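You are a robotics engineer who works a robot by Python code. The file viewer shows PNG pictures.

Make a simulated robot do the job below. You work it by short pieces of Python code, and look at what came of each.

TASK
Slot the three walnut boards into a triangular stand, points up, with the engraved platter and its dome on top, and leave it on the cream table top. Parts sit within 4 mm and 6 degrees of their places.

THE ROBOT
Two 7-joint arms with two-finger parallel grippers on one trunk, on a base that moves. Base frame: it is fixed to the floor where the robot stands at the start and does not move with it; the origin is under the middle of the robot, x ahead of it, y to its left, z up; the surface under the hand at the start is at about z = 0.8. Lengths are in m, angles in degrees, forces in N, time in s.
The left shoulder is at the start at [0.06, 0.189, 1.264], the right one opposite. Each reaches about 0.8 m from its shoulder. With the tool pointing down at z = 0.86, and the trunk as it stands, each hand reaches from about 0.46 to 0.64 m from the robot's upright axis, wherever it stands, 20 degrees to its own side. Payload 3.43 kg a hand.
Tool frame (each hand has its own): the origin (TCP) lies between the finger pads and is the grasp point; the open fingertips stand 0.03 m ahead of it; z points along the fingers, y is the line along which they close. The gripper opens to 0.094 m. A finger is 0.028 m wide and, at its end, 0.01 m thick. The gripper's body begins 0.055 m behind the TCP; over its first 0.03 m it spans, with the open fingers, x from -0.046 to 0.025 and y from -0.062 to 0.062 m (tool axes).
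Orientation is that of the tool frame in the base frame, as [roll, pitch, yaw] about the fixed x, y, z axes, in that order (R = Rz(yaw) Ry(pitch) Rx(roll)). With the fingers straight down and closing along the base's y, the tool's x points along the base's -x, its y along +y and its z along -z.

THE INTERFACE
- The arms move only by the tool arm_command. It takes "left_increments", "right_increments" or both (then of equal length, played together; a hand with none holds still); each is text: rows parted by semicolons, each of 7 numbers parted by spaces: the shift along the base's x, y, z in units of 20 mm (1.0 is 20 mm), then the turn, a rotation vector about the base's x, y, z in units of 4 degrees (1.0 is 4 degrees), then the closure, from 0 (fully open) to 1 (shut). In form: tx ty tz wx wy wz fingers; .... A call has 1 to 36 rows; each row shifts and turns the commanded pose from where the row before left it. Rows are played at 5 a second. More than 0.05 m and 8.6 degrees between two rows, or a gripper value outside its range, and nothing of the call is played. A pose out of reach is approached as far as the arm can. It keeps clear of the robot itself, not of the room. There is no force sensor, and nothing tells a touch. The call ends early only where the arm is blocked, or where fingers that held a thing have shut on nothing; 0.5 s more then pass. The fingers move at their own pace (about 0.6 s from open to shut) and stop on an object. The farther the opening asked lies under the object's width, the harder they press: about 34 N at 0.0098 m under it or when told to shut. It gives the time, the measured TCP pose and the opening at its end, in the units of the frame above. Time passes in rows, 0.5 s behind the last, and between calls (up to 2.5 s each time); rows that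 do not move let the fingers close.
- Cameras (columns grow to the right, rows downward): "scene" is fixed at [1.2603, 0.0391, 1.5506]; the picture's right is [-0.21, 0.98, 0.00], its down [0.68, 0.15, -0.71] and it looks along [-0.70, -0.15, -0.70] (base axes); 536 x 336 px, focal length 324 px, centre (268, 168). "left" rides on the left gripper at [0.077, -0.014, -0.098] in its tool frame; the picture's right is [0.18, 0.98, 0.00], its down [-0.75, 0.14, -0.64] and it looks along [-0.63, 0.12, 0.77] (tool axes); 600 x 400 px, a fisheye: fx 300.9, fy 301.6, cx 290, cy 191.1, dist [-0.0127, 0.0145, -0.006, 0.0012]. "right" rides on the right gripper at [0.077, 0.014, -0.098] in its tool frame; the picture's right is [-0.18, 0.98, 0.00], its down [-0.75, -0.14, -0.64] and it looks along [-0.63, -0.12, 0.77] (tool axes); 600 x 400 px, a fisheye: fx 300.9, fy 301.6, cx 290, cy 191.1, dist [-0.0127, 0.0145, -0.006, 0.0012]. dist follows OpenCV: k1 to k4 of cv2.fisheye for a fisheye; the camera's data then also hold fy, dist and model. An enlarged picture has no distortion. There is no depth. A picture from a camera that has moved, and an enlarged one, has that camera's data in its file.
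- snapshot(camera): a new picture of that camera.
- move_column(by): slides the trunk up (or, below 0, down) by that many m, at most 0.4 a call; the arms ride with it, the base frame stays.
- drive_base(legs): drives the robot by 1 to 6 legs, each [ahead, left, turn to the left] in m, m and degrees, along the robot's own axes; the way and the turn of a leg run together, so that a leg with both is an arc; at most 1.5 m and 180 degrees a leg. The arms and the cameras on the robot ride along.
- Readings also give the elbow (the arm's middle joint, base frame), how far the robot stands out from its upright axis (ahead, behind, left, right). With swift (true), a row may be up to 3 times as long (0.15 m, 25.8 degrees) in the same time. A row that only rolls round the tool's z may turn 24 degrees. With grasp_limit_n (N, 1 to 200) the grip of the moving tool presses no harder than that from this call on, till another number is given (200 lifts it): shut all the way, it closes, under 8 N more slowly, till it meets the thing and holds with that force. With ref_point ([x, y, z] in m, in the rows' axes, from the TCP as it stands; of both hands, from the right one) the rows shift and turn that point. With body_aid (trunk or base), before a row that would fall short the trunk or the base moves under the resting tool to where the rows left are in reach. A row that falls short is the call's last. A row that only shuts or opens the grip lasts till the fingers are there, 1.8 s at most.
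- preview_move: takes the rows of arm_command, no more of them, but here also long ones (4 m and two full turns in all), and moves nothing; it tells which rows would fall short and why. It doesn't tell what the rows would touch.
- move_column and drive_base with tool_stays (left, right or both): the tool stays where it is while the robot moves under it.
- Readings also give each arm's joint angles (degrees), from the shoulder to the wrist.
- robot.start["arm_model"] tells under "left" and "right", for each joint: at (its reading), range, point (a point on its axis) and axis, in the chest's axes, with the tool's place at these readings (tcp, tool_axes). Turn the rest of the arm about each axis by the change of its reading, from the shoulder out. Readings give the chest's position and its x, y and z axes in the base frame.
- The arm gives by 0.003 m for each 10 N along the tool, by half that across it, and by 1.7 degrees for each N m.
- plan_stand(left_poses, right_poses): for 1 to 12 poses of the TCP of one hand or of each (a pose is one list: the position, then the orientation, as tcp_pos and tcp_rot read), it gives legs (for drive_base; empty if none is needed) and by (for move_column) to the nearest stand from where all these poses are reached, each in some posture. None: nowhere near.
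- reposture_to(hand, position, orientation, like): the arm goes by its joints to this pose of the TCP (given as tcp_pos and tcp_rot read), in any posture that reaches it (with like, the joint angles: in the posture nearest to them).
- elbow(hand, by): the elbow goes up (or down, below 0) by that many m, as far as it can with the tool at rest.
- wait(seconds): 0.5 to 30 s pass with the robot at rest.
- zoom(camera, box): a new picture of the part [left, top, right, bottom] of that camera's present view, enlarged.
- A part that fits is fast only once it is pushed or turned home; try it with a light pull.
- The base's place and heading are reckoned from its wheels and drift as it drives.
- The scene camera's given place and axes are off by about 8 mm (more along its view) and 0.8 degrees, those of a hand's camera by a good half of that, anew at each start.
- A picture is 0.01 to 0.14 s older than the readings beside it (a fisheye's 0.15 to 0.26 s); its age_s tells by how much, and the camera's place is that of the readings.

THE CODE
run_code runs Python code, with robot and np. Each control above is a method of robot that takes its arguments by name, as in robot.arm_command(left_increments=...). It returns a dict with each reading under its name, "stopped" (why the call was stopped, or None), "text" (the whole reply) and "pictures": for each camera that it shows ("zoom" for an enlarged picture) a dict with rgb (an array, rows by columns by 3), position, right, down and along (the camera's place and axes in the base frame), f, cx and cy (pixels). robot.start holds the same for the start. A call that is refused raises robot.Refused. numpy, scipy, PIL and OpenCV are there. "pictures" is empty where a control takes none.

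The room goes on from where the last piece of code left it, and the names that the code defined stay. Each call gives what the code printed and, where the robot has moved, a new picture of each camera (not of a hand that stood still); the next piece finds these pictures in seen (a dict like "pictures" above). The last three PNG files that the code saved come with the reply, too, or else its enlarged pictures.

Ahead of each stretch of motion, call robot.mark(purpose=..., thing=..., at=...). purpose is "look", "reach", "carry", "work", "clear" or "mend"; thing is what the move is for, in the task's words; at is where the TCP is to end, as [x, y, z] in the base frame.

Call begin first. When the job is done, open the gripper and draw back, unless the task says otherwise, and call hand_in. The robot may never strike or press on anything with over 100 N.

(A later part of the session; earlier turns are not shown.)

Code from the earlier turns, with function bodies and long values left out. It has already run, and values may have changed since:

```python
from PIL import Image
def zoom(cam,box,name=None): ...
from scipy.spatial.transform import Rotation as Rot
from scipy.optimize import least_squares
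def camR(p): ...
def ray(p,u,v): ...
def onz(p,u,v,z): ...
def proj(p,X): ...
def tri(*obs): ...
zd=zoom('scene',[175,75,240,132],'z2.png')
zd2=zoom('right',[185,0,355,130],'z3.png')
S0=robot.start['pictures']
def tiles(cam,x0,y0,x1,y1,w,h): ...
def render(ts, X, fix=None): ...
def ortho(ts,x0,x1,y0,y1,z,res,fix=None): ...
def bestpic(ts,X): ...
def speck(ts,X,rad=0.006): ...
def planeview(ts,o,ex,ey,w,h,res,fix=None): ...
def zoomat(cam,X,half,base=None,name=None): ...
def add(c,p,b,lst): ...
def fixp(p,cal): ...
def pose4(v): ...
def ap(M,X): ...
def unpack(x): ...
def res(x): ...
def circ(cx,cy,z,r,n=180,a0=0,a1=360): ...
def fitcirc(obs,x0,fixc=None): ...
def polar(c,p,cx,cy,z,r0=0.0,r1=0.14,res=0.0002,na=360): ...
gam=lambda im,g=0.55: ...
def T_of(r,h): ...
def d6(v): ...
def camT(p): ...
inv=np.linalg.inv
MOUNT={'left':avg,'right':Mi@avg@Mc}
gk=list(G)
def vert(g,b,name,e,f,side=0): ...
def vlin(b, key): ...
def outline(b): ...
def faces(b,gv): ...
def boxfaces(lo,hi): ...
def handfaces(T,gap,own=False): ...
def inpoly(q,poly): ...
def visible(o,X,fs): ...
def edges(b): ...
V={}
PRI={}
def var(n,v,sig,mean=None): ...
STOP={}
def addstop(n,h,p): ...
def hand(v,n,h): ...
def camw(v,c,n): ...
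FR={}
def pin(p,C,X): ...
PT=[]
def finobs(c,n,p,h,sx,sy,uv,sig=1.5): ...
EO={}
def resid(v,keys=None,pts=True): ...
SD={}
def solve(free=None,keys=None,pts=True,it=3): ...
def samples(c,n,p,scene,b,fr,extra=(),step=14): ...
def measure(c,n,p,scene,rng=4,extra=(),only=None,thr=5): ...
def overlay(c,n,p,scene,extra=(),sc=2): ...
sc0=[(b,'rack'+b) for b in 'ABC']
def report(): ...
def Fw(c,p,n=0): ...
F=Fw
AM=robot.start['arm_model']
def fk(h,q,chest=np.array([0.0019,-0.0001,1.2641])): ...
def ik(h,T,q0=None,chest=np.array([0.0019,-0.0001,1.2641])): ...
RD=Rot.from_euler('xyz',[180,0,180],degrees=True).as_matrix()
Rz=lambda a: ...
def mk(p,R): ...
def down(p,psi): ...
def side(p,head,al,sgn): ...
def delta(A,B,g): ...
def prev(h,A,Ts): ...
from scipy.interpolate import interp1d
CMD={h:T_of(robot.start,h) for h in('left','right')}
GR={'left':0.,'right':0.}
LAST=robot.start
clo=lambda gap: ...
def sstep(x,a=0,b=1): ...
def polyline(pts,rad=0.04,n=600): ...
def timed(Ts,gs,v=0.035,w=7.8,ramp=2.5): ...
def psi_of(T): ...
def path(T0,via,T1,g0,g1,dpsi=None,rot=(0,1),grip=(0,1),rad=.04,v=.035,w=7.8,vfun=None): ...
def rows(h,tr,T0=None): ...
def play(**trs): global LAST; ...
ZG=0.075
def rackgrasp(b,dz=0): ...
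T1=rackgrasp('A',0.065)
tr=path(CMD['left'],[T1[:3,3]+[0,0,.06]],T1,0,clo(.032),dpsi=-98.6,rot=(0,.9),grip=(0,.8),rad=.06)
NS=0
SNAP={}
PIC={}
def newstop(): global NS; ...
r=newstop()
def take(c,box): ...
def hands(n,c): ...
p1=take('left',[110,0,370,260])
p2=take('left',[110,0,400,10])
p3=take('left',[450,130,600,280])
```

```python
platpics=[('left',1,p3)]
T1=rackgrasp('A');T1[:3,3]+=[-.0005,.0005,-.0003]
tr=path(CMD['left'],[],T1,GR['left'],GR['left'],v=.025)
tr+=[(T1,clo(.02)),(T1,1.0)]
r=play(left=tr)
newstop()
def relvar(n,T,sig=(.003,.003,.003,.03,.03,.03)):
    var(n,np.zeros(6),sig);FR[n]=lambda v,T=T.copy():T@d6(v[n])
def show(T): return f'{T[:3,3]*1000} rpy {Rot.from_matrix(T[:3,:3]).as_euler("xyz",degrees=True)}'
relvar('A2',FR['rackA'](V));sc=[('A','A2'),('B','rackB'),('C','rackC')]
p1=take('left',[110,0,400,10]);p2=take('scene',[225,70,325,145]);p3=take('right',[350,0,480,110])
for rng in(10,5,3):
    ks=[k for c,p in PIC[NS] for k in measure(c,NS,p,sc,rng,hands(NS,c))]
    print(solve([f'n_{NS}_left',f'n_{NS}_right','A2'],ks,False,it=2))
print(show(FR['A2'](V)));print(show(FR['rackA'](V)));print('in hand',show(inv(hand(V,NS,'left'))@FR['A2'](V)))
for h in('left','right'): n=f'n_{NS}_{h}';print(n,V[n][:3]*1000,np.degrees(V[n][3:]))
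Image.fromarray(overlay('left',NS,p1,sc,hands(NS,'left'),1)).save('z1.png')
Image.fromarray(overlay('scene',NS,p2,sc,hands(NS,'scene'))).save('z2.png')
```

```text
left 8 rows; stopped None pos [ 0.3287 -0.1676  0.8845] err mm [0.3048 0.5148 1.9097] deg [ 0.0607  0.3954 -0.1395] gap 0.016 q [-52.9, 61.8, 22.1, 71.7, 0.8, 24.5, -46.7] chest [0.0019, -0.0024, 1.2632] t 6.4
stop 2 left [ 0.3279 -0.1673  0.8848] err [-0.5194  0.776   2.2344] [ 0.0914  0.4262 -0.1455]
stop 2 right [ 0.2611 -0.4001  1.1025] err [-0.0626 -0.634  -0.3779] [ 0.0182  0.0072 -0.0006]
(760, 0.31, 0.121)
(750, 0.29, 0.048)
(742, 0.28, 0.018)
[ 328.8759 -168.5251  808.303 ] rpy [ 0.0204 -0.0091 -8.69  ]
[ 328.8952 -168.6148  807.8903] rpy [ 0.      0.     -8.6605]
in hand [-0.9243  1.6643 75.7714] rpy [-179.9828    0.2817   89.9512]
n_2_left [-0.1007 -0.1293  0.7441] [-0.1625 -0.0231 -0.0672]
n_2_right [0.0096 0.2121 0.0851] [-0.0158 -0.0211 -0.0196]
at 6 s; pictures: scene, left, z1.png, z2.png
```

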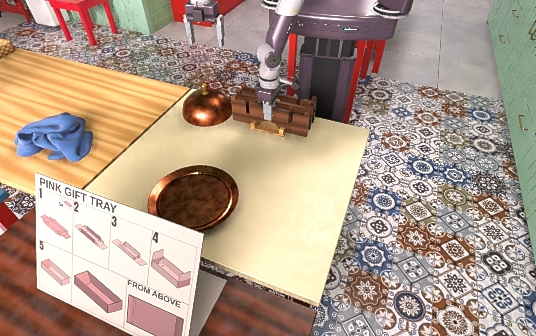

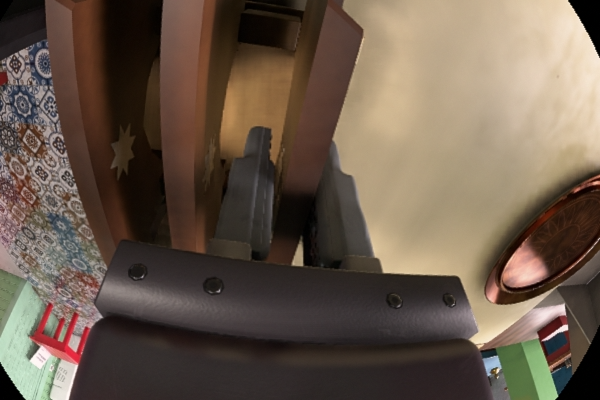

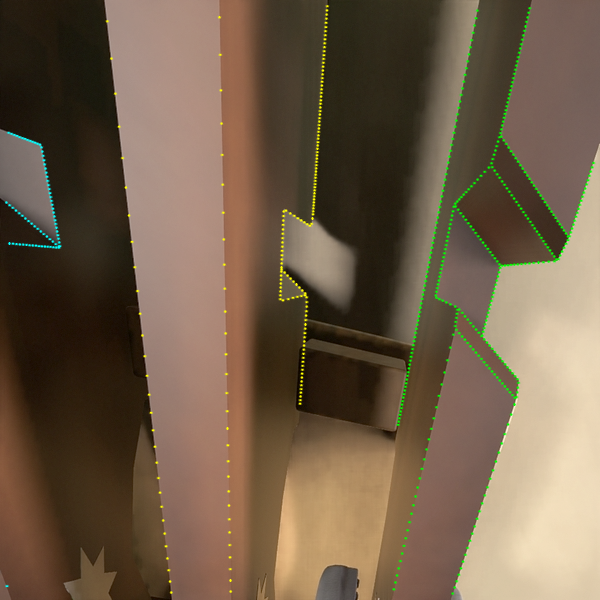

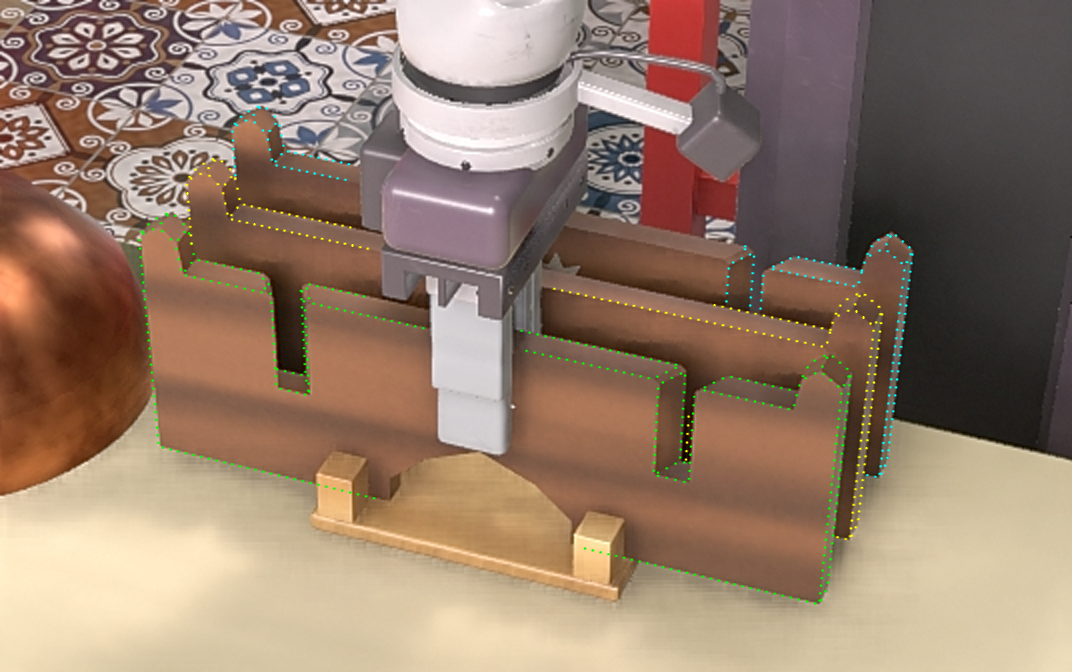

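```python
p=zoom('left',[220,110,380,270]);Image.fromarray(overlay('left',NS,p,sc,hands(NS,'left'),2)).save('z1.png');pf=p
q=zoom('right',[440,0,530,90]);Image.fromarray(gam(q['rgb'])).resize((1200,1200),Image.BICUBIC).save('z2.png')
r=robot.snapshot(camera='left');print({k:v for k,v in r.items() if k!='pictures'})
print(show(camT(r['pictures']['left'])@inv(MOUNT['left'])));print(show(camT(seen['left'])@inv(MOUNT['left'])))
print(LAST['pictures'].keys())
if 'left' in LAST['pictures']: print(inv(T_of(LAST,'left'))@camT(LAST['pictures']['left']))
C=MOUNT['left']@d6(V['cal_left'])
for g in(.010,.012,.016): print(g,2*pin(p,C,np.array([[.0136,-g/2-.0008,.03],[.0136,g/2+.0008,.03]])))
```

```text
{'stopped': None, 'text': 'taken', 'taken': ''}
[ 327.8758 -167.3388  884.8247] rpy [-179.5649   -0.0257   81.1939]
[ 327.8758 -167.3388  884.8247] rpy [-179.5649   -0.0257   81.1939]
dict_keys([])
0.01 [[468.397  169.5844]
 [637.2451 199.137 ]]
0.012 [[453.6802 167.0086]
 [651.6419 201.6568]]
0.016 [[424.1691 161.8434]
 [680.3609 206.6833]]
at 6 s; pictures: z1.png, z2.png
```

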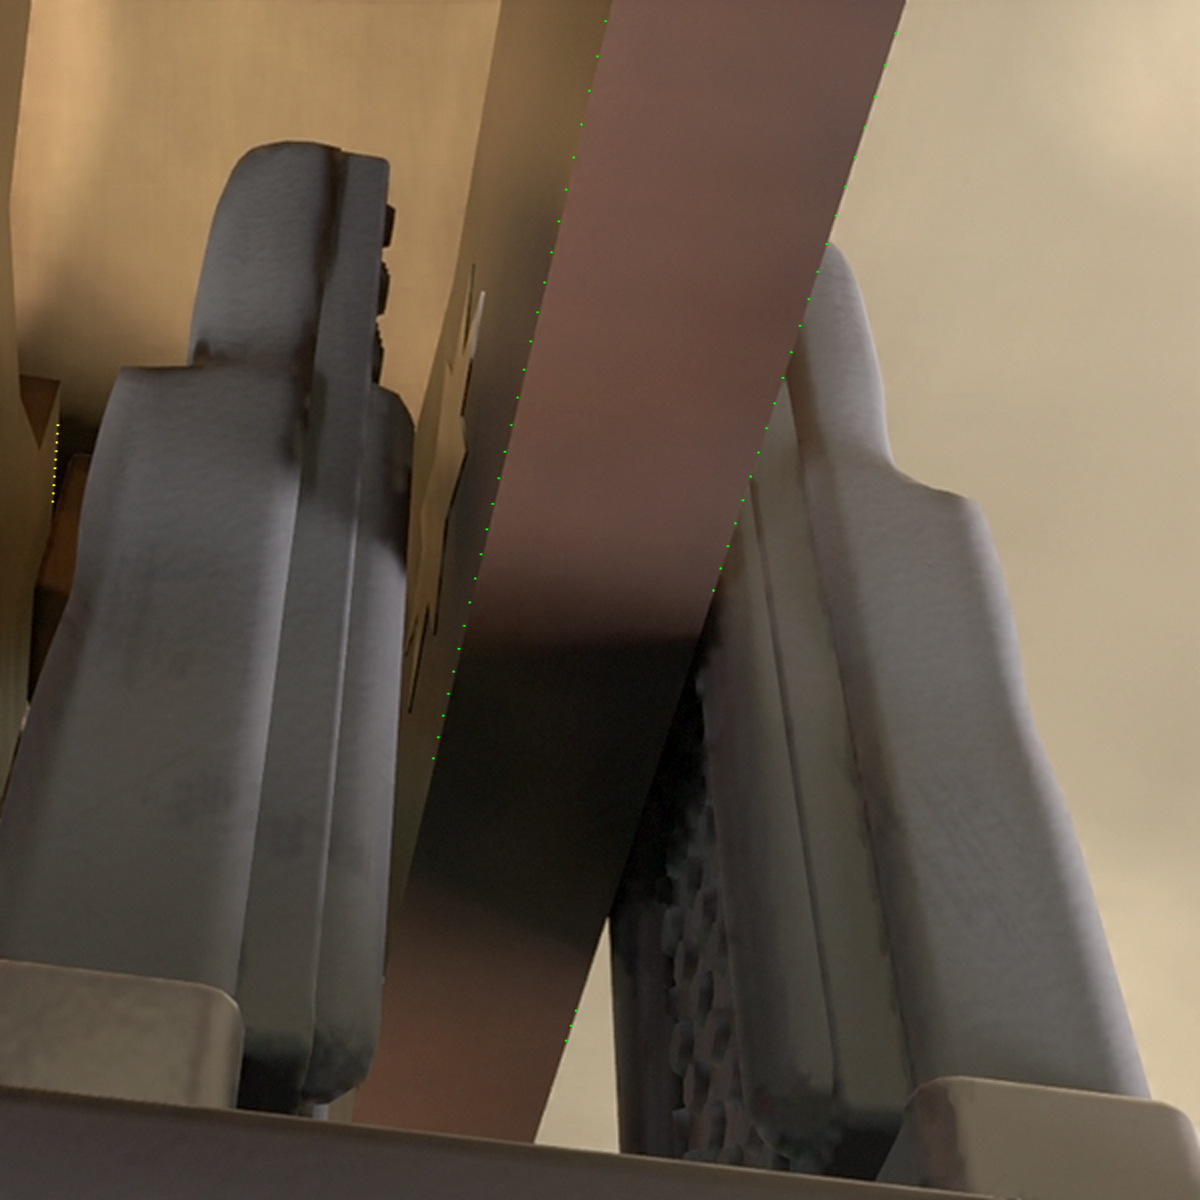

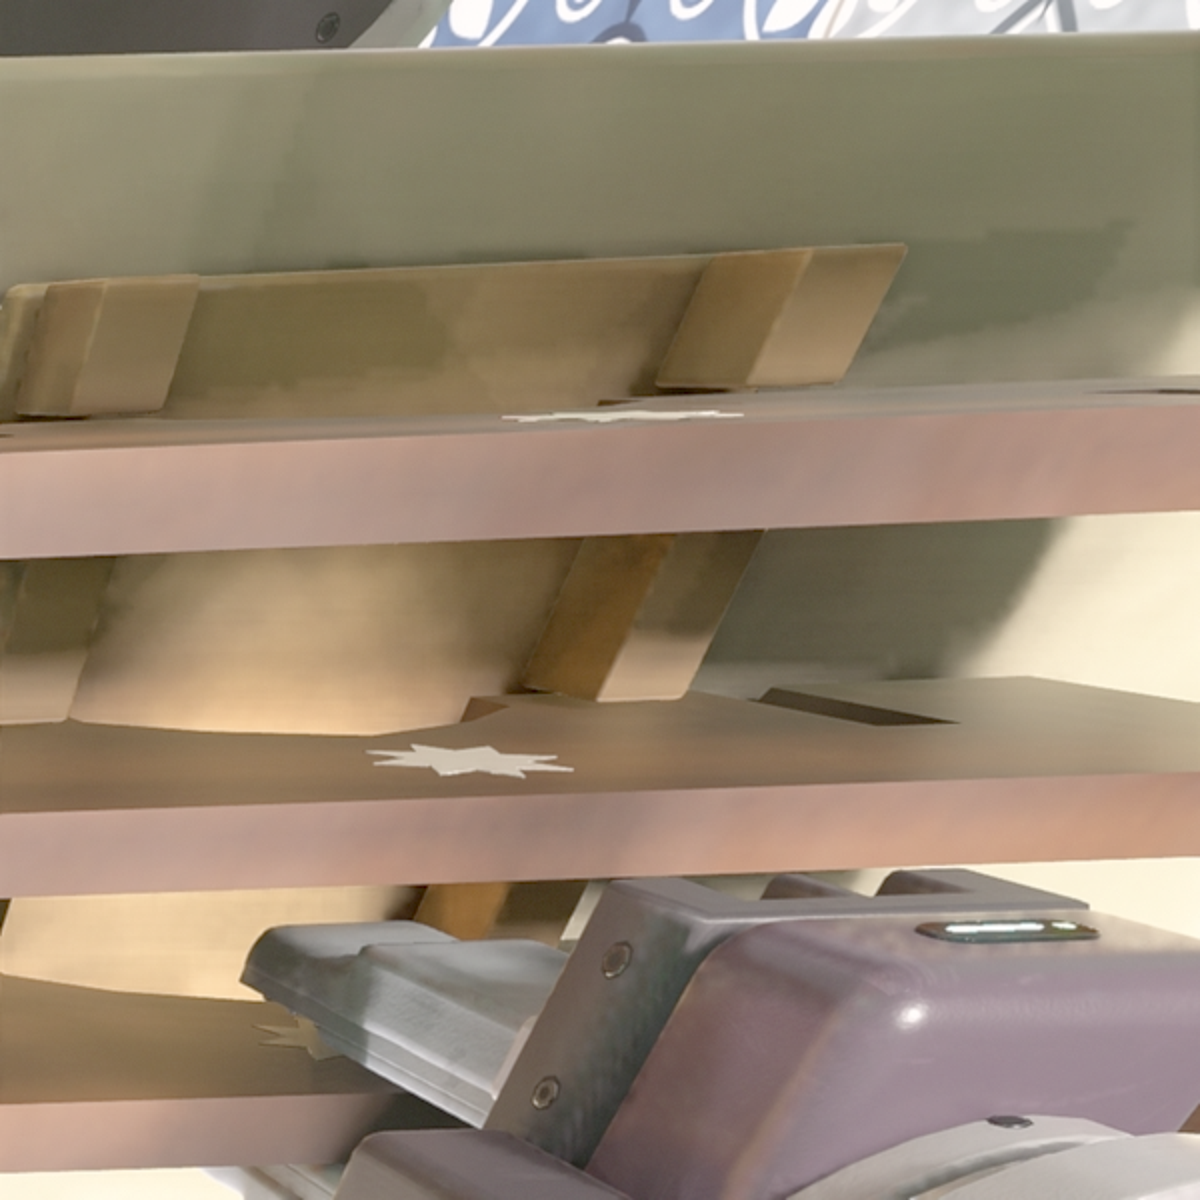

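```python
r=robot.wait(seconds=0.5);LAST=r;print(r['text'])
p=zoom('left',[220,110,380,270]);Image.fromarray(overlay('left',NS,p,sc,hands(NS,'left'),2)).save('z1.png')
print(show(camT(p)@inv(MOUNT['left'])))
print(inv(T_of(r,'left'))@camT(p))
```

```text
clock: 6.9
left_tcp_pos: [0.3288, -0.1676, 0.8845]
left_tcp_rot: [-179.6, 0.0, 81.2]
left_finger_gap: 0.016
left_joint angles: [-52.9, 61.8, 22.1, 71.7, 0.8, 24.6, -46.7]
left_elbow: [0.2425, -0.0514, 1.3227]
right_tcp_pos: [0.2611, -0.3999, 1.1029]
right_tcp_rot: [179.9, -0.1, -179.9]
right_finger_gap: 0.094
right_joint angles: [46.2, 11.8, 18.7, 124.4, -0.1, 25.1, -46.2]
right_elbow: [0.1599, -0.2919, 1.5391]
trunk travel left (down, up): [-0.836, 0.154]
robot x, y, heading: [0.003, 0.0051, 0.1]
stands out: [0.383, 0.23, 0.279, 0.462]
chest position: [0.0019, -0.0024, 1.2632]
chest axes: [[1.0, 0.0, -0.001], [0.0, 1.0, 0.0018], [0.001, -0.0018, 1.0]]
[ 327.9899 -167.3315  884.8192] rpy [-179.5664   -0.03     81.2014]
[[ 0.1845 -0.7527 -0.632   0.0773]
 [ 0.9828  0.1427  0.117  -0.0159]
 [ 0.0021 -0.6427  0.7661 -0.0981]
 [ 0.      0.      0.      1.    ]]
at 7 s; pictures: scene, z1.png
```

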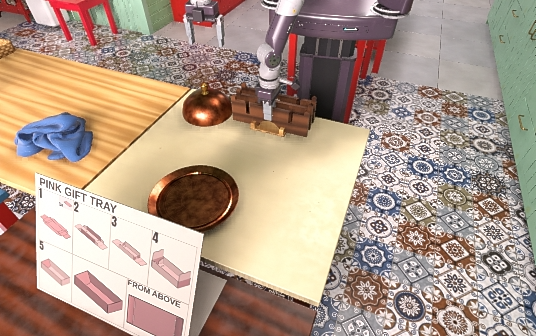

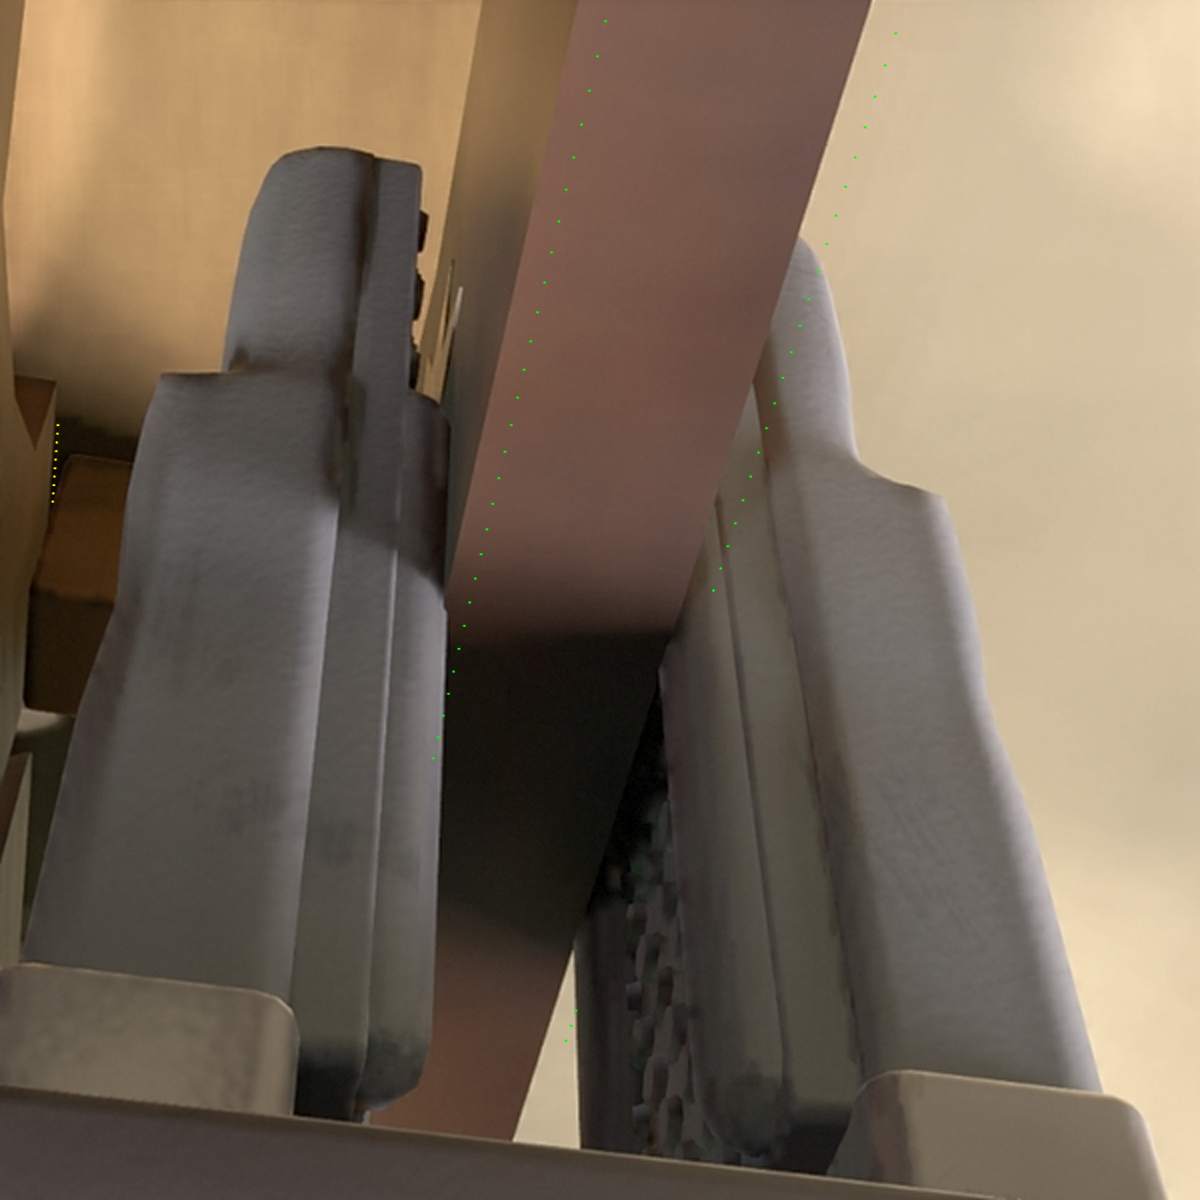

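```python
def dropstop(n):
    for k in [k for k,e in EO.items() if e[1]==n]: EO.pop(k)
dropstop(2)
PRI['n_1_left'][1][:]=[.001]*3+[.004]*3
def heldvar(nm,n,h,Th):
    var(nm,np.zeros(6),[.002]*3+[.02]*3);FR[nm]=lambda v,T=Th.copy():hand(v,n,h)@T@d6(v[nm])
def fit(sc,free,rngs=(12,6,3,2.5),only=None):
    for rng in rngs:
        ks=[k for c,p in PIC[NS] for k in measure(c,NS,p,sc,rng,hands(NS,c),only)]
        q=solve([f'n_{NS}_left',f'n_{NS}_right']+free,ks,False,it=2)
    print('fit',q,[ (EO[k][0][0],EO[k][3],len(EO[k][6]),round(float(np.median(np.abs(resid(V,[k],False)))),2)) for k in ks])
    for h in('left','right'): n=f'n_{NS}_{h}';print(n,V[n][:3]*1000,np.degrees(V[n][3:]))
    for f in free: print(f,show(FR[f](V)),'sd',SD[f][:3]*1000)
def ovs(sc,idx=None,s=1):
    ims=[overlay(c,NS,p,sc,hands(NS,c),s if c!='scene' else 2*s) for c,p in (PIC[NS] if idx is None else [PIC[NS][i] for i in idx])]
    for i,im in enumerate(ims[:3]): Image.fromarray(im).save(f'z{i+1}.png')
newstop()
NOM=mk([0,0,ZG+.001],Rot.from_euler('xyz',[180,0,90],degrees=True).as_matrix())
heldvar('A3',NS,'left',NOM);sc=[('A','A3'),('B','rackB'),('C','rackC')]
take('left',[110,0,400,10]);take('scene',[225,70,325,145]);take('right',[350,0,480,110]);take('left',[110,0,370,260])
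fit(sc,['A3']);HA=inv(hand(V,NS,'left'))@FR['A3'](V);print('in hand',show(HA))
CEN=np.array([.52,-.03]);RI=.085/np.sqrt(3)
TA=pose4([*(CEN-RI*Rz(30)[:2,0]),V['zt'][0],np.radians(30)])
T1=down(TA[:3,3]+[0,0,HA[2,3]+.0],30-90);print(show(T1))
T0=CMD['left']
vf=lambda d,L:np.minimum(.035,np.minimum(.014+.4*d,.008+.4*(L-d)))
tr=path(T0,[T0[:3,3]+[0,0,.065],T1[:3,3]+[0,0,.06]],T1,1,1,dpsi=38.7,rot=(.25,.85),rad=[.025,.045],vfun=vf)
for t,g in tr: print(t[:3,3],round(psi_of(t),1))
assert abs(HA[1,3])<.0012 and abs(HA[2,3]-.076)<.003
robot.mark(purpose='carry',thing='walnut board with two top slots',at=list(T1[:3,3]))
r=play(left=tr+[tr[-1]]*2)
newstop()
```

```text
stop 3 left [ 0.328  -0.1673  0.8848] err [-0.4054  0.7833  2.2288] [ 0.0955  0.424  -0.138 ]
stop 3 right [ 0.261  -0.4002  1.1025] err [-0.1588 -0.7336 -0.375 ] [ 0.0182  0.005  -0.0003]
fit (862, 0.17, 0.008) [('l', 'A3', 106, 0.2), ('l', 'rackB', 18, 0.27), ('l', 'rackC', 54, 0.13), ('s', 'A3', 137, 0.15), ('s', 'rackB', 74, 0.3), ('s', 'rackC', 74, 0.21), ('r', 'A3', 110, 0.1), ('r', 'rackB', 85, 0.21), ('r', 'rackC', 83, 0.14), ('l', 'A3', 69, 0.18), ('l', 'rackB', 16, 0.24), ('l', 'rackC', 36, 0.21)]
n_3_left [-0.0035  0.2069  0.9065] [-0.0659  0.01   -0.0146]
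n_3_right [-0.0554  0.3741  0.1047] [ 0.0142 -0.0032  0.0075]
A3 [ 328.0068 -168.2693  807.8473] rpy [-0.0009  0.0753 -8.6784] sd [0.0371 0.0522 0.0762]
in hand [-0.9744  0.448  76.0618] rpy [179.9582   0.2924  89.8943]
[477.5    -54.5374 875.9181] rpy [180.   0. 120.]
[ 0.3284 -0.1681  0.8855] -98.7
[ 0.3284 -0.1681  0.8955] -98.7
[ 0.3284 -0.1681  0.918 ] -98.7
[ 0.3389 -0.1601  0.9449] -98.7
[ 0.3658 -0.1396  0.9447] -93.7
[ 0.3905 -0.1208  0.9427] -86.1
[ 0.4122 -0.1043  0.941 ] -78.6
[ 0.4343 -0.0875  0.9393] -71.0
[ 0.4592 -0.0684  0.9337] -63.6
[ 0.4742 -0.057   0.9142] -60.0
[ 0.4774 -0.0546  0.896 ] -60.0
[ 0.4775 -0.0545  0.8831] -60.0
[ 0.4775 -0.0545  0.8774] -60.0
[ 0.4775 -0.0545  0.8759] -60.0
left 16 rows; stopped None pos [ 0.4769 -0.0549  0.8793] err mm [-0.6    -0.3626  3.3819] deg [-0.   0.  -0.2] gap 0.016 q [-30.1, 69.0, 17.6, 61.6, 0.1, 31.8, -30.0] chest [0.0033, -0.0025, 1.2644] t 10.4
stop 4 left [ 0.4777 -0.0539  0.8785] err [0.2389 0.668  2.5619] [ 0.0835  0.0051 -0.1212]
stop 4 right [ 0.2612 -0.4002  1.1024] err [ 0.0231 -0.7324 -0.4894] [ 0.0208  0.0152 -0.0027]
at 10 s; pictures: scene, left, 109_zoom.png, 110_zoom.png, 111_zoom.png
```

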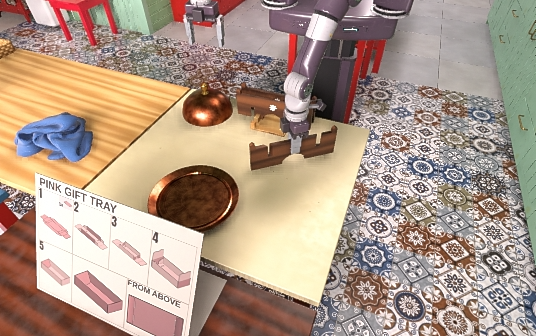

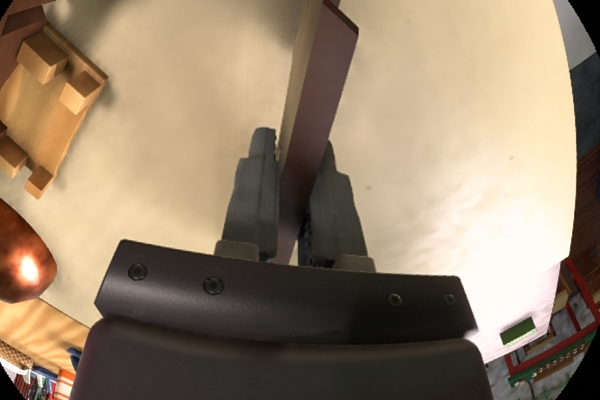

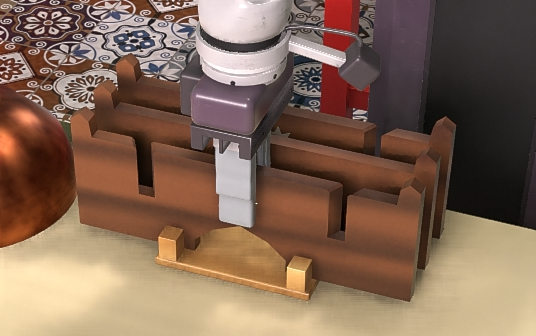

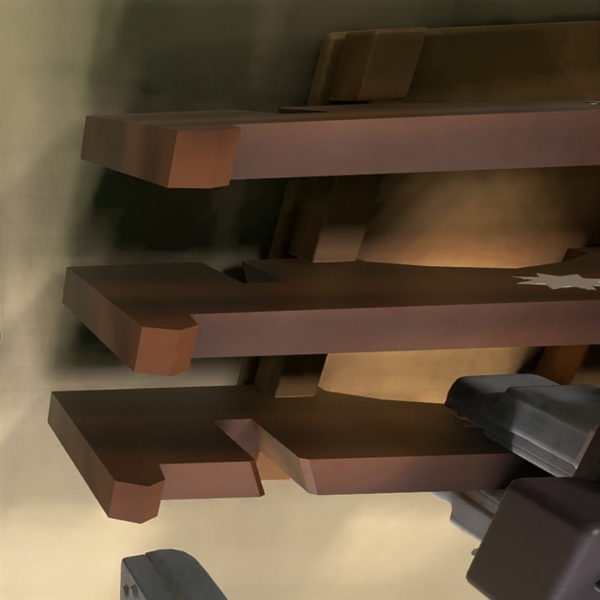

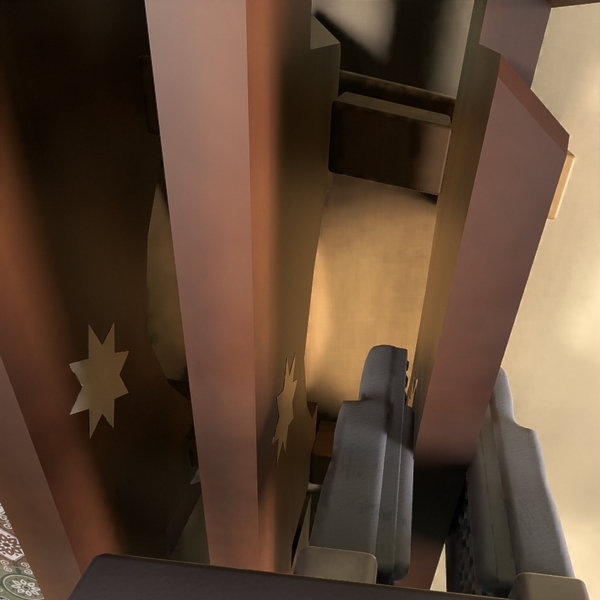

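```python
heldvar('A4',NS,'left',HA);sc=[('A','A4'),('B','rackB'),('C','rackC')]
for n in(3,4): PRI[f'n_{n}_left'][1][:]=[.0006]*3+[.002]*3
PRI['n_0_left'][1][:]=[.0006]*3+[.002]*3;PRI['n_0_right'][1][:]=[.0006]*3+[.002]*3
take('left',[110,0,400,10]);take('scene',[243,115,345,177]);take('right',[410,110,530,230]);take('left',[110,0,370,260]);take('left',[0,0,110,110]);take('right',[350,0,480,110])
fit(sc,['A4']);print('in hand',show(inv(hand(V,NS,'left'))@FR['A4'](V)))
def addspecks(c,names):
    for k in names:
        X=np.r_[V[k],V['zt']];b=Fw(c,SNAP[NS][c],NS);u,v=proj(b,X)[0]
        if not(30<u<570 and 10<v<390) or not visible(b['position'],X[None],hands(NS,c))[0]: continue
        p=zoom(c,[int(max(0,u-50)),int(max(0,v-50)),int(min(600,u+50)),int(min(400,v+50))])
        _,uv,X2,dm=speck([Fw(c,p,NS)],X,.005);print(c,k,(X2-X)*1000,round(dm))
        if np.linalg.norm(X2-X)<.003 and 30<dm<180: PT.append((c,NS,p,lambda v,k=k:np.r_[v[k],v['zt']],uv,1.5))
addspecks('left',['s3','s4','s5','s6','s1'])
print(solve(it=2));report()
for n in V:
    if n.startswith('n_'): print(n,V[n][:3]*1000,np.degrees(V[n][3:]))
print(show(FR['A4'](V)));print('in hand',show(inv(hand(V,NS,'left'))@FR['A4'](V)))
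ovs(sc)
```

```text
fit (579, 0.19, 0.01) [('l', 'A4', 88, 0.24), ('s', 'A4', 156, 0.2), ('s', 'rackC', 6, 0.26), ('r', 'A4', 29, 0.11), ('l', 'A4', 63, 0.26), ('l', 'rackC', 73, 0.17), ('r', 'rackB', 81, 0.21), ('r', 'rackC', 83, 0.11)]
n_4_left [ 0.1736 -0.1734 -0.0861] [-0.0607  0.0512 -0.0252]
n_4_right [ 0.0014  0.2901 -0.0353] [-0.0027 -0.0103 -0.0011]
A4 [478.2624 -54.3009 802.464 ] rpy [ 0.0801 -0.2555 29.9858] sd [0.0529 0.0638 0.121 ]
in hand [-0.9762  0.2819 76.1009] rpy [179.9541   0.1573  89.9178]
left s4 [ 0.3336 -0.0301  0.    ] 56
left s5 [0.4809 0.028  0.    ] 76
left s6 [ 0.584 -0.147  0.   ] 50
left s1 [-0.0069 -0.2569  0.    ] 85
(4332, 0.16, 0.009)
scene [-4.7511  4.3835 -6.0384] [-0.4299 -0.3174 -0.2405] sd [1.1235 0.8684 0.8577] [0.0315 0.0469 0.042 ]
left [-0.0801 -3.0185 -3.8498] [ 0.249   0.5404 -0.1818] sd [0.2227 0.5314 0.634 ] [0.0638 0.0699 0.0663]
right [-1.174   0.1478  0.4094] [-0.0832 -0.3602 -0.2488] sd [0.1897 0.5213 0.6478] [0.0415 0.0564 0.0558]
{'L': 292.26, 'T': 12.08, 'H': 89.98, 'Hs': 103.95, 'Ht': 110.05, 'w': 18.01, 'a': 85.08, 'sw': 7.32, 'ch': 2.31, 'cv': 2.05, 'D': 45.21, 'wt': 8.98, 'wi': 16.06, 'Hi': 103.97} zt [0.8] [0.0008] zr [0.0081] fin [0.0136 0.0478 0.0298]
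n_0_left [-0.0591 -0.462  -0.8679] [-0.0479  0.014  -0.0853]
n_0_right [0.0295 0.07   0.0395] [-0.0089 -0.0023 -0.0083]
n_1_left [-0.4056 -0.0506  0.3772] [ 0.1378 -0.0661  0.0777]
n_1_right [0. 0. 0.] [0. 0. 0.]
n_2_left [0. 0. 0.] [0. 0. 0.]
n_2_right [0. 0. 0.] [0. 0. 0.]
n_3_left [-0.2621  0.1921  0.8446] [-0.022  -0.0136 -0.0073]
n_3_right [-0.028   0.1766  0.063 ] [0.0158 0.0022 0.0042]
n_4_left [-0.034  -0.2448 -0.1254] [ 0.0096  0.043  -0.0238]
n_4_right [ 0.0316  0.0804 -0.0777] [-0.0042 -0.0049 -0.0036]
[478.2339 -54.4939 802.5214] rpy [ 0.0851 -0.239  29.9836]
in hand [-0.9108  0.3258 76.0823] rpy [179.9671   0.2111  89.9186]
at 10 s; pictures: z1.png, z2.png, z3.png
```

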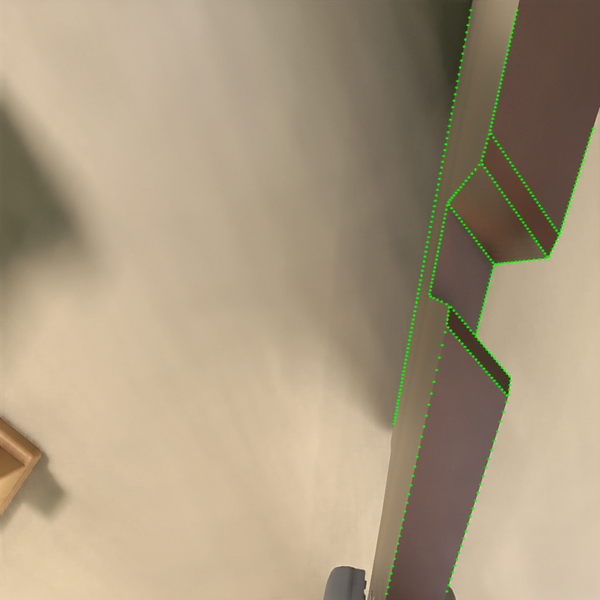

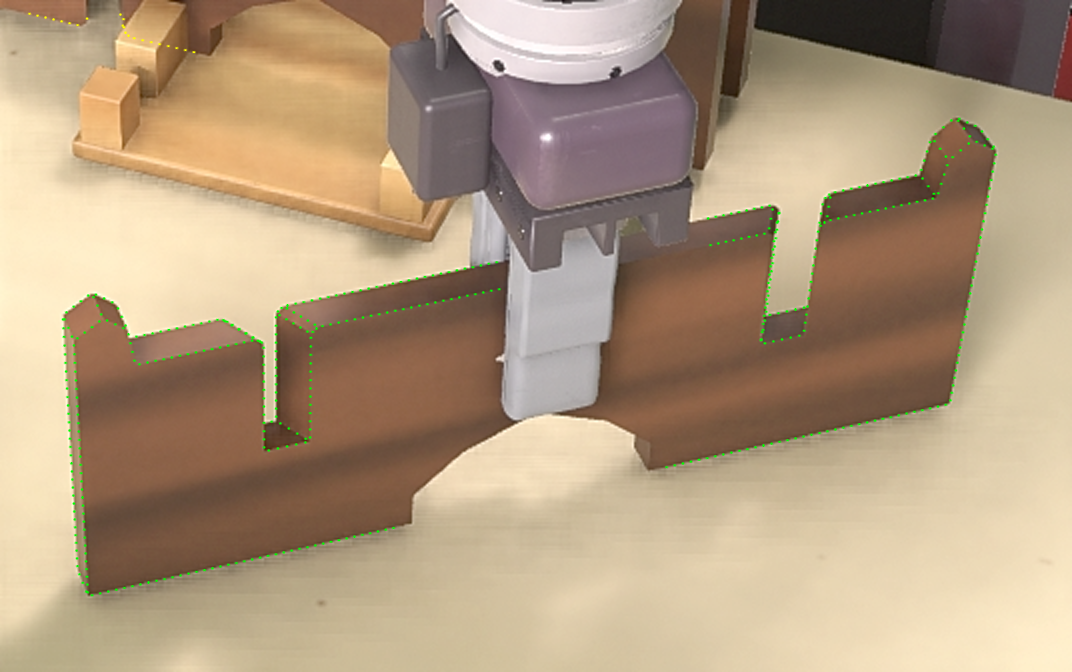

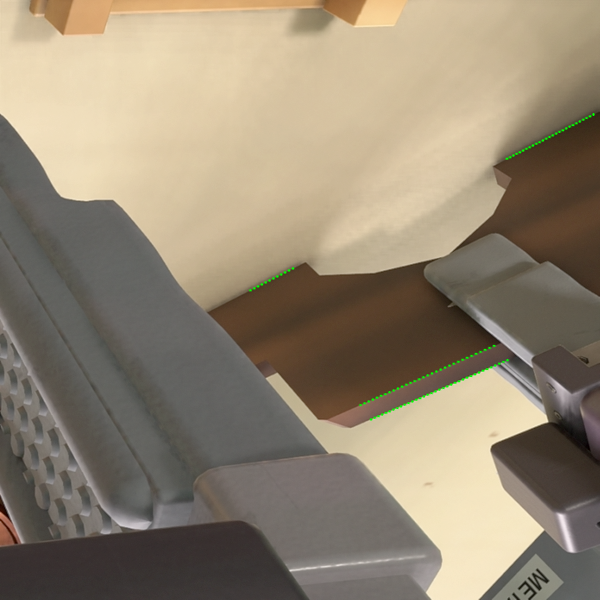

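```python
def sh(T,d):
    T=T.copy();T[:3,3]+=d;return T
T1=sh(CMD['left'],[0,0,-.0033])
r=play(left=[(T1,1.)])
robot.mark(purpose='clear',thing='walnut board with two top slots',at=list(T1[:3,3]+[0,0,.07]))
r=play(left=[(T1,clo(.034))])
assert r['left_finger_gap']>.028
T2=rackgrasp('B');T2[:3,3]+=[.0003,-.0003,-.001]
vf2=lambda d,L:np.minimum(.042,np.minimum(.022+.3*d,.012+.3*(L-d)))
tr=path(T1,[np.r_[T1[:2,3],.975],np.r_[T2[:2,3],.985]],T2,clo(.034),clo(.034),dpsi=-38.7,rot=(.17,.72),rad=[.045,.04],vfun=vf2)
robot.mark(purpose='reach',thing='walnut board with a top and a bottom slot',at=list(T2[:3,3]))
r=play(left=tr+[(T2,clo(.022)),(T2,1.),(T2,1.)])
newstop()
var('A5',[.4782,-.0545,np.radians(30)],[.005,.005,.05]);FR['A5']=lambda v:pose4([*v['A5'][:2],v['zt'][0],v['A5'][2]])
heldvar('B5',NS,'left',NOM);sc=[('A','A5'),('B','B5'),('C','rackC')]
take('left',[110,0,400,10]);take('scene',[243,115,345,177]);take('right',[410,110,530,230]);take('left',[170,0,430,260]);take('scene',[225,70,325,145]);take('right',[350,0,480,110])
fit(sc,['A5','B5']);HB=inv(hand(V,NS,'left'))@FR['B5'](V);print('in hand',show(HB))
ovs(sc)
```

```text
left 1 rows; stopped None pos [ 0.476  -0.055   0.8758] err mm [-1.5    -0.4626  3.1819] deg [-0.   0.  -0.2] gap 0.016 q [-30.2, 69.5, 17.5, 61.2, 0.1, 31.7, -30.0] chest [0.0031, -0.0025, 1.2644] t 10.9
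left 1 rows; stopped None pos [ 0.4776 -0.0557  0.8758] err mm [ 0.1    -1.1626  3.1819] deg [ 0.0368  0.1365 -0.1999] gap 0.034 q [-30.2, 69.7, 17.5, 61.0, 0.1, 31.8, -30.0] chest [0.0031, -0.0025, 1.2644] t 11.5
left 19 rows; stopped None pos [ 0.2386 -0.1556  0.884 ] err mm [-1.5032 -0.0556  1.9421] deg [ 0.1442  0.2815 -0.0272] gap 0.016 q [-62.5, 52.5, 31.1, 82.3, 1.0, 14.2, -37.1] chest [0.0014, -0.0021, 1.264] t 16.2
stop 5 left [ 0.2391 -0.1564  0.8839] err [-0.9654 -0.8827  1.8127] [0.2113 0.2088 0.0061]
stop 5 right [ 0.2609 -0.4002  1.1025] err [-0.3412 -0.7307 -0.3615] [ 0.0199 -0.0053 -0.0003]
fit (928, 0.17, 0.005) [('l', 'B5', 107, 0.13), ('l', 'rackC', 12, 0.32), ('s', 'A5', 176, 0.14), ('s', 'B5', 9, 0.53), ('s', 'rackC', 36, 0.29), ('r', 'A5', 43, 0.18), ('l', 'B5', 56, 0.19), ('l', 'rackC', 36, 0.27), ('s', 'A5', 58, 0.15), ('s', 'B5', 95, 0.18), ('s', 'rackC', 136, 0.16), ('r', 'B5', 81, 0.26), ('r', 'rackC', 83, 0.13)]
n_5_left [-0.1109 -0.6686 -0.8441] [ 0.0585 -0.0056  0.0197]
n_5_right [-0.058   0.0922 -0.0338] [-0.     -0.0055 -0.0131]
A5 [477.6955 -55.0155 799.976 ] rpy [ 0.      0.     29.9855] sd [0.0608 0.0441 0.5647]
B5 [ 238.9179 -155.2846  807.9896] rpy [-0.0008 -0.1919 -8.6047] sd [0.0469 0.0584 0.1002]
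in hand [ 0.9799  0.6727 76.7284] rpy [179.8271   0.4885  89.9176]
at 16 s; pictures: scene, left, z1.png, z2.png, z3.png
```

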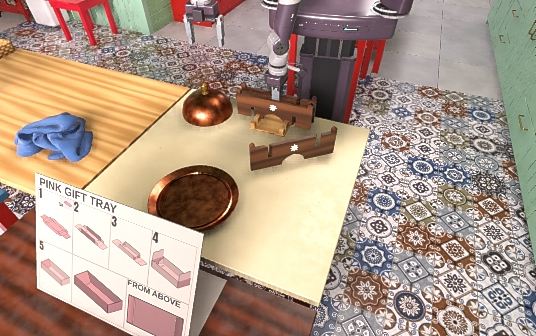

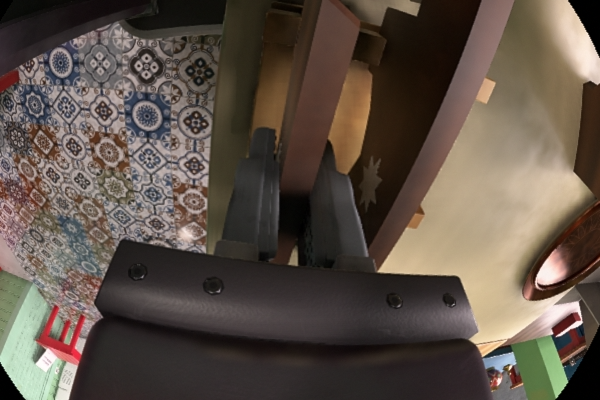

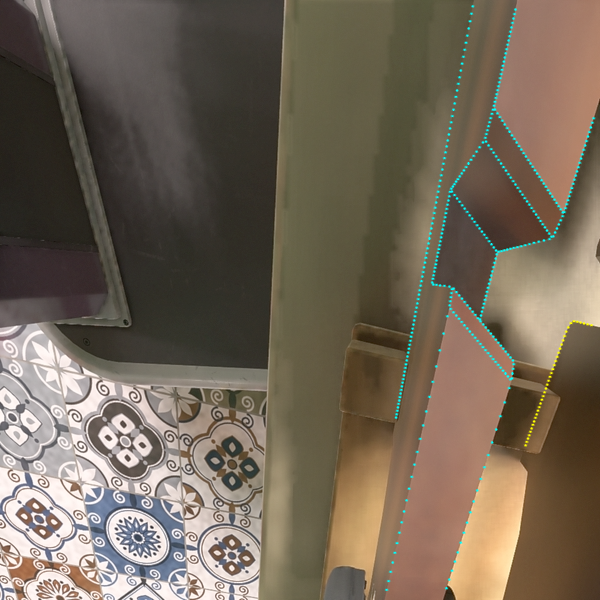

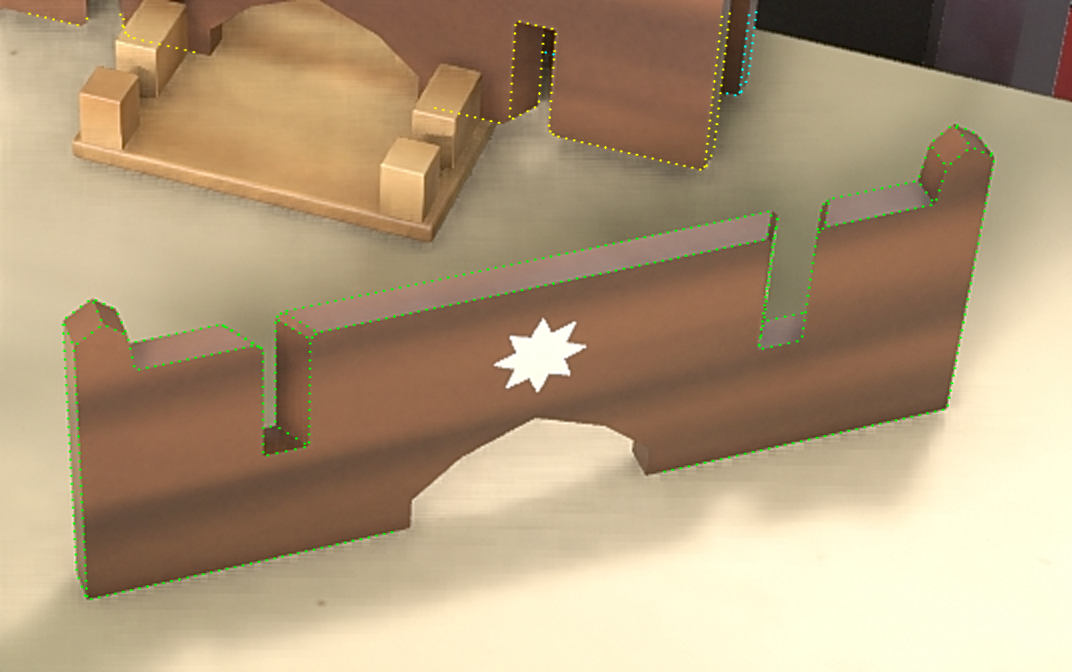

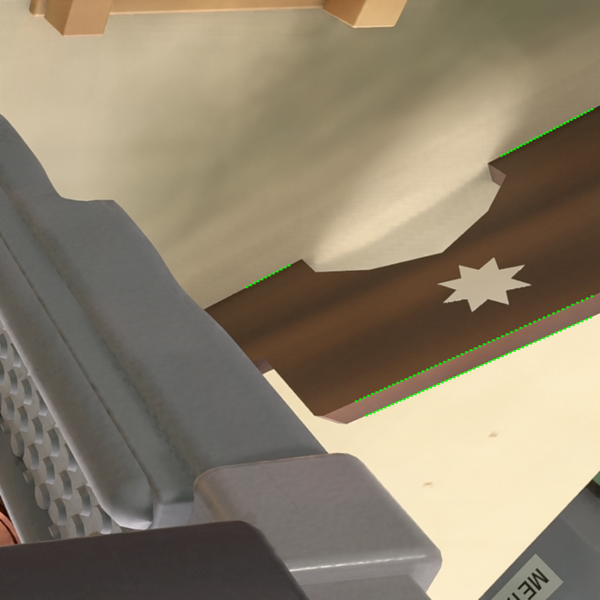

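```python
def mate(TA,ang):
    c=np.eye(4);c[0,3]=RI;return TA@c@mk([0,0,0],Rz(ang))@inv(c)
TB=mate(FR['A5'](V),-120);print(show(TB))
T1=sh(TB,[0,0,.096])@inv(HB);T0=CMD['left'];print(show(T1))
vf=lambda d,L:np.minimum(.04,np.minimum(.016+.4*d,.01+.4*(L-d)))
tr=path(T0,[np.r_[T0[:2,3],1.03],np.r_[T1[:2,3],1.025]],T1,1,1,dpsi=-81.3,rot=(.27,.86),rad=[.035,.035],vfun=vf)
for t,g in tr: print(t[:3,3],round(psi_of(t),1))
print(robot.preview_move(left_increments=rows('left',tr))['text'])
robot.mark(purpose='carry',thing='walnut board with a top and a bottom slot',at=list((TB@inv(HB))[:3,3]))
r=play(left=tr+[tr[-1]]*2)
newstop()
heldvar('B6',NS,'left',HB);sc=[('A','A5'),('B','B6'),('C','rackC')]
take('left',[130,90,440,280]);take('scene',[243,100,345,185]);take('right',[440,90,560,230]);take('left',[110,0,400,10]);take('left',[170,0,430,260]);take('right',[350,0,480,110])
fit(sc,['B6']);print('in hand',show(inv(hand(V,NS,'left'))@FR['B6'](V)));print('rel',show(inv(TB)@FR['B6'](V)))
ovs(sc)
```

```text
[520.2141  18.5859 799.976 ] rpy [  0.       0.     -90.0145]
[519.0035  18.6062 972.704 ] rpy [-179.5113   -0.1722   -0.0969]
[ 0.2401 -0.1555  0.8854] -98.7
[ 0.2401 -0.1555  0.8972] -98.7
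[ 0.2401 -0.1555  0.9232] -98.7
[ 0.2401 -0.1555  0.9601] -98.7
[ 0.2403 -0.1555  0.9995] -98.7
[ 0.2585 -0.1441  1.0281] -102.0
[ 0.2869 -0.1263  1.0292] -109.6
[ 0.3097 -0.1121  1.0288] -117.2
[ 0.3303 -0.0992  1.0284] -124.8
[ 0.3495 -0.0872  1.028 ] -132.4
[ 0.3687 -0.0752  1.0277] -140.1
[ 0.3879 -0.0632  1.0273] -147.9
[ 0.4072 -0.0512  1.027 ] -155.3
[ 0.4278 -0.0383  1.0266] -162.9
[ 0.452  -0.0232  1.0262] -170.7
[ 0.4819 -0.0046  1.0257] -178.1
[0.5098 0.0128 1.0183] 179.9
[0.5186 0.0183 0.9979] 179.9
[0.519  0.0186 0.9819] 179.9
[0.519  0.0186 0.9744] 179.9
[0.519  0.0186 0.9727] 179.9
every row is in reach
left 23 rows; stopped None pos [0.5173 0.02   0.9743] err mm [-1.7035  1.3938  1.596 ] deg [0.2113 0.1722 0.1972] gap 0.016 q [-20.5, 54.3, 18.6, 68.6, -1.0, 38.7, -158.6] chest [0.002, -0.0015, 1.2635] t 20.9
stop 6 left [0.5173 0.0186 0.9743] err [-1.6982  0.036   1.6412] [0.0514 0.1812 0.1571]
stop 6 right [ 0.2612 -0.4001  1.1024] err [ 0.0263 -0.6394 -0.4858] [ 0.0164  0.0134 -0.0023]
fit (733, 0.17, 0.011) [('l', 'A5', 46, 0.08), ('l', 'B6', 25, 0.25), ('s', 'A5', 104, 0.17), ('s', 'B6', 58, 0.26), ('s', 'rackC', 46, 0.14), ('r', 'A5', 102, 0.19), ('r', 'B6', 28, 0.17), ('r', 'rackC', 20, 0.2), ('l', 'B6', 112, 0.2), ('l', 'A5', 54, 0.06), ('l', 'B6', 57, 0.23), ('r', 'rackC', 81, 0.15)]
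n_6_left [ 0.5339 -0.83   -0.6246] [ 0.0556  0.0565 -0.0363]
n_6_right [-0.1629  0.1363 -0.1059] [ 0.0164  0.0098 -0.027 ]
B6 [518.9583  20.0792 898.1317] rpy [ -0.082    0.468  -89.6807] sd [0.0399 0.056  0.0925]
in hand [ 1.0566  0.1883 76.8489] rpy [179.8678   0.1274  89.7769]
rel [-1.4929 -1.2562 98.1557] rpy [-0.082   0.468   0.3338]
at 21 s; pictures: scene, left, z1.png, z2.png, z3.png
```

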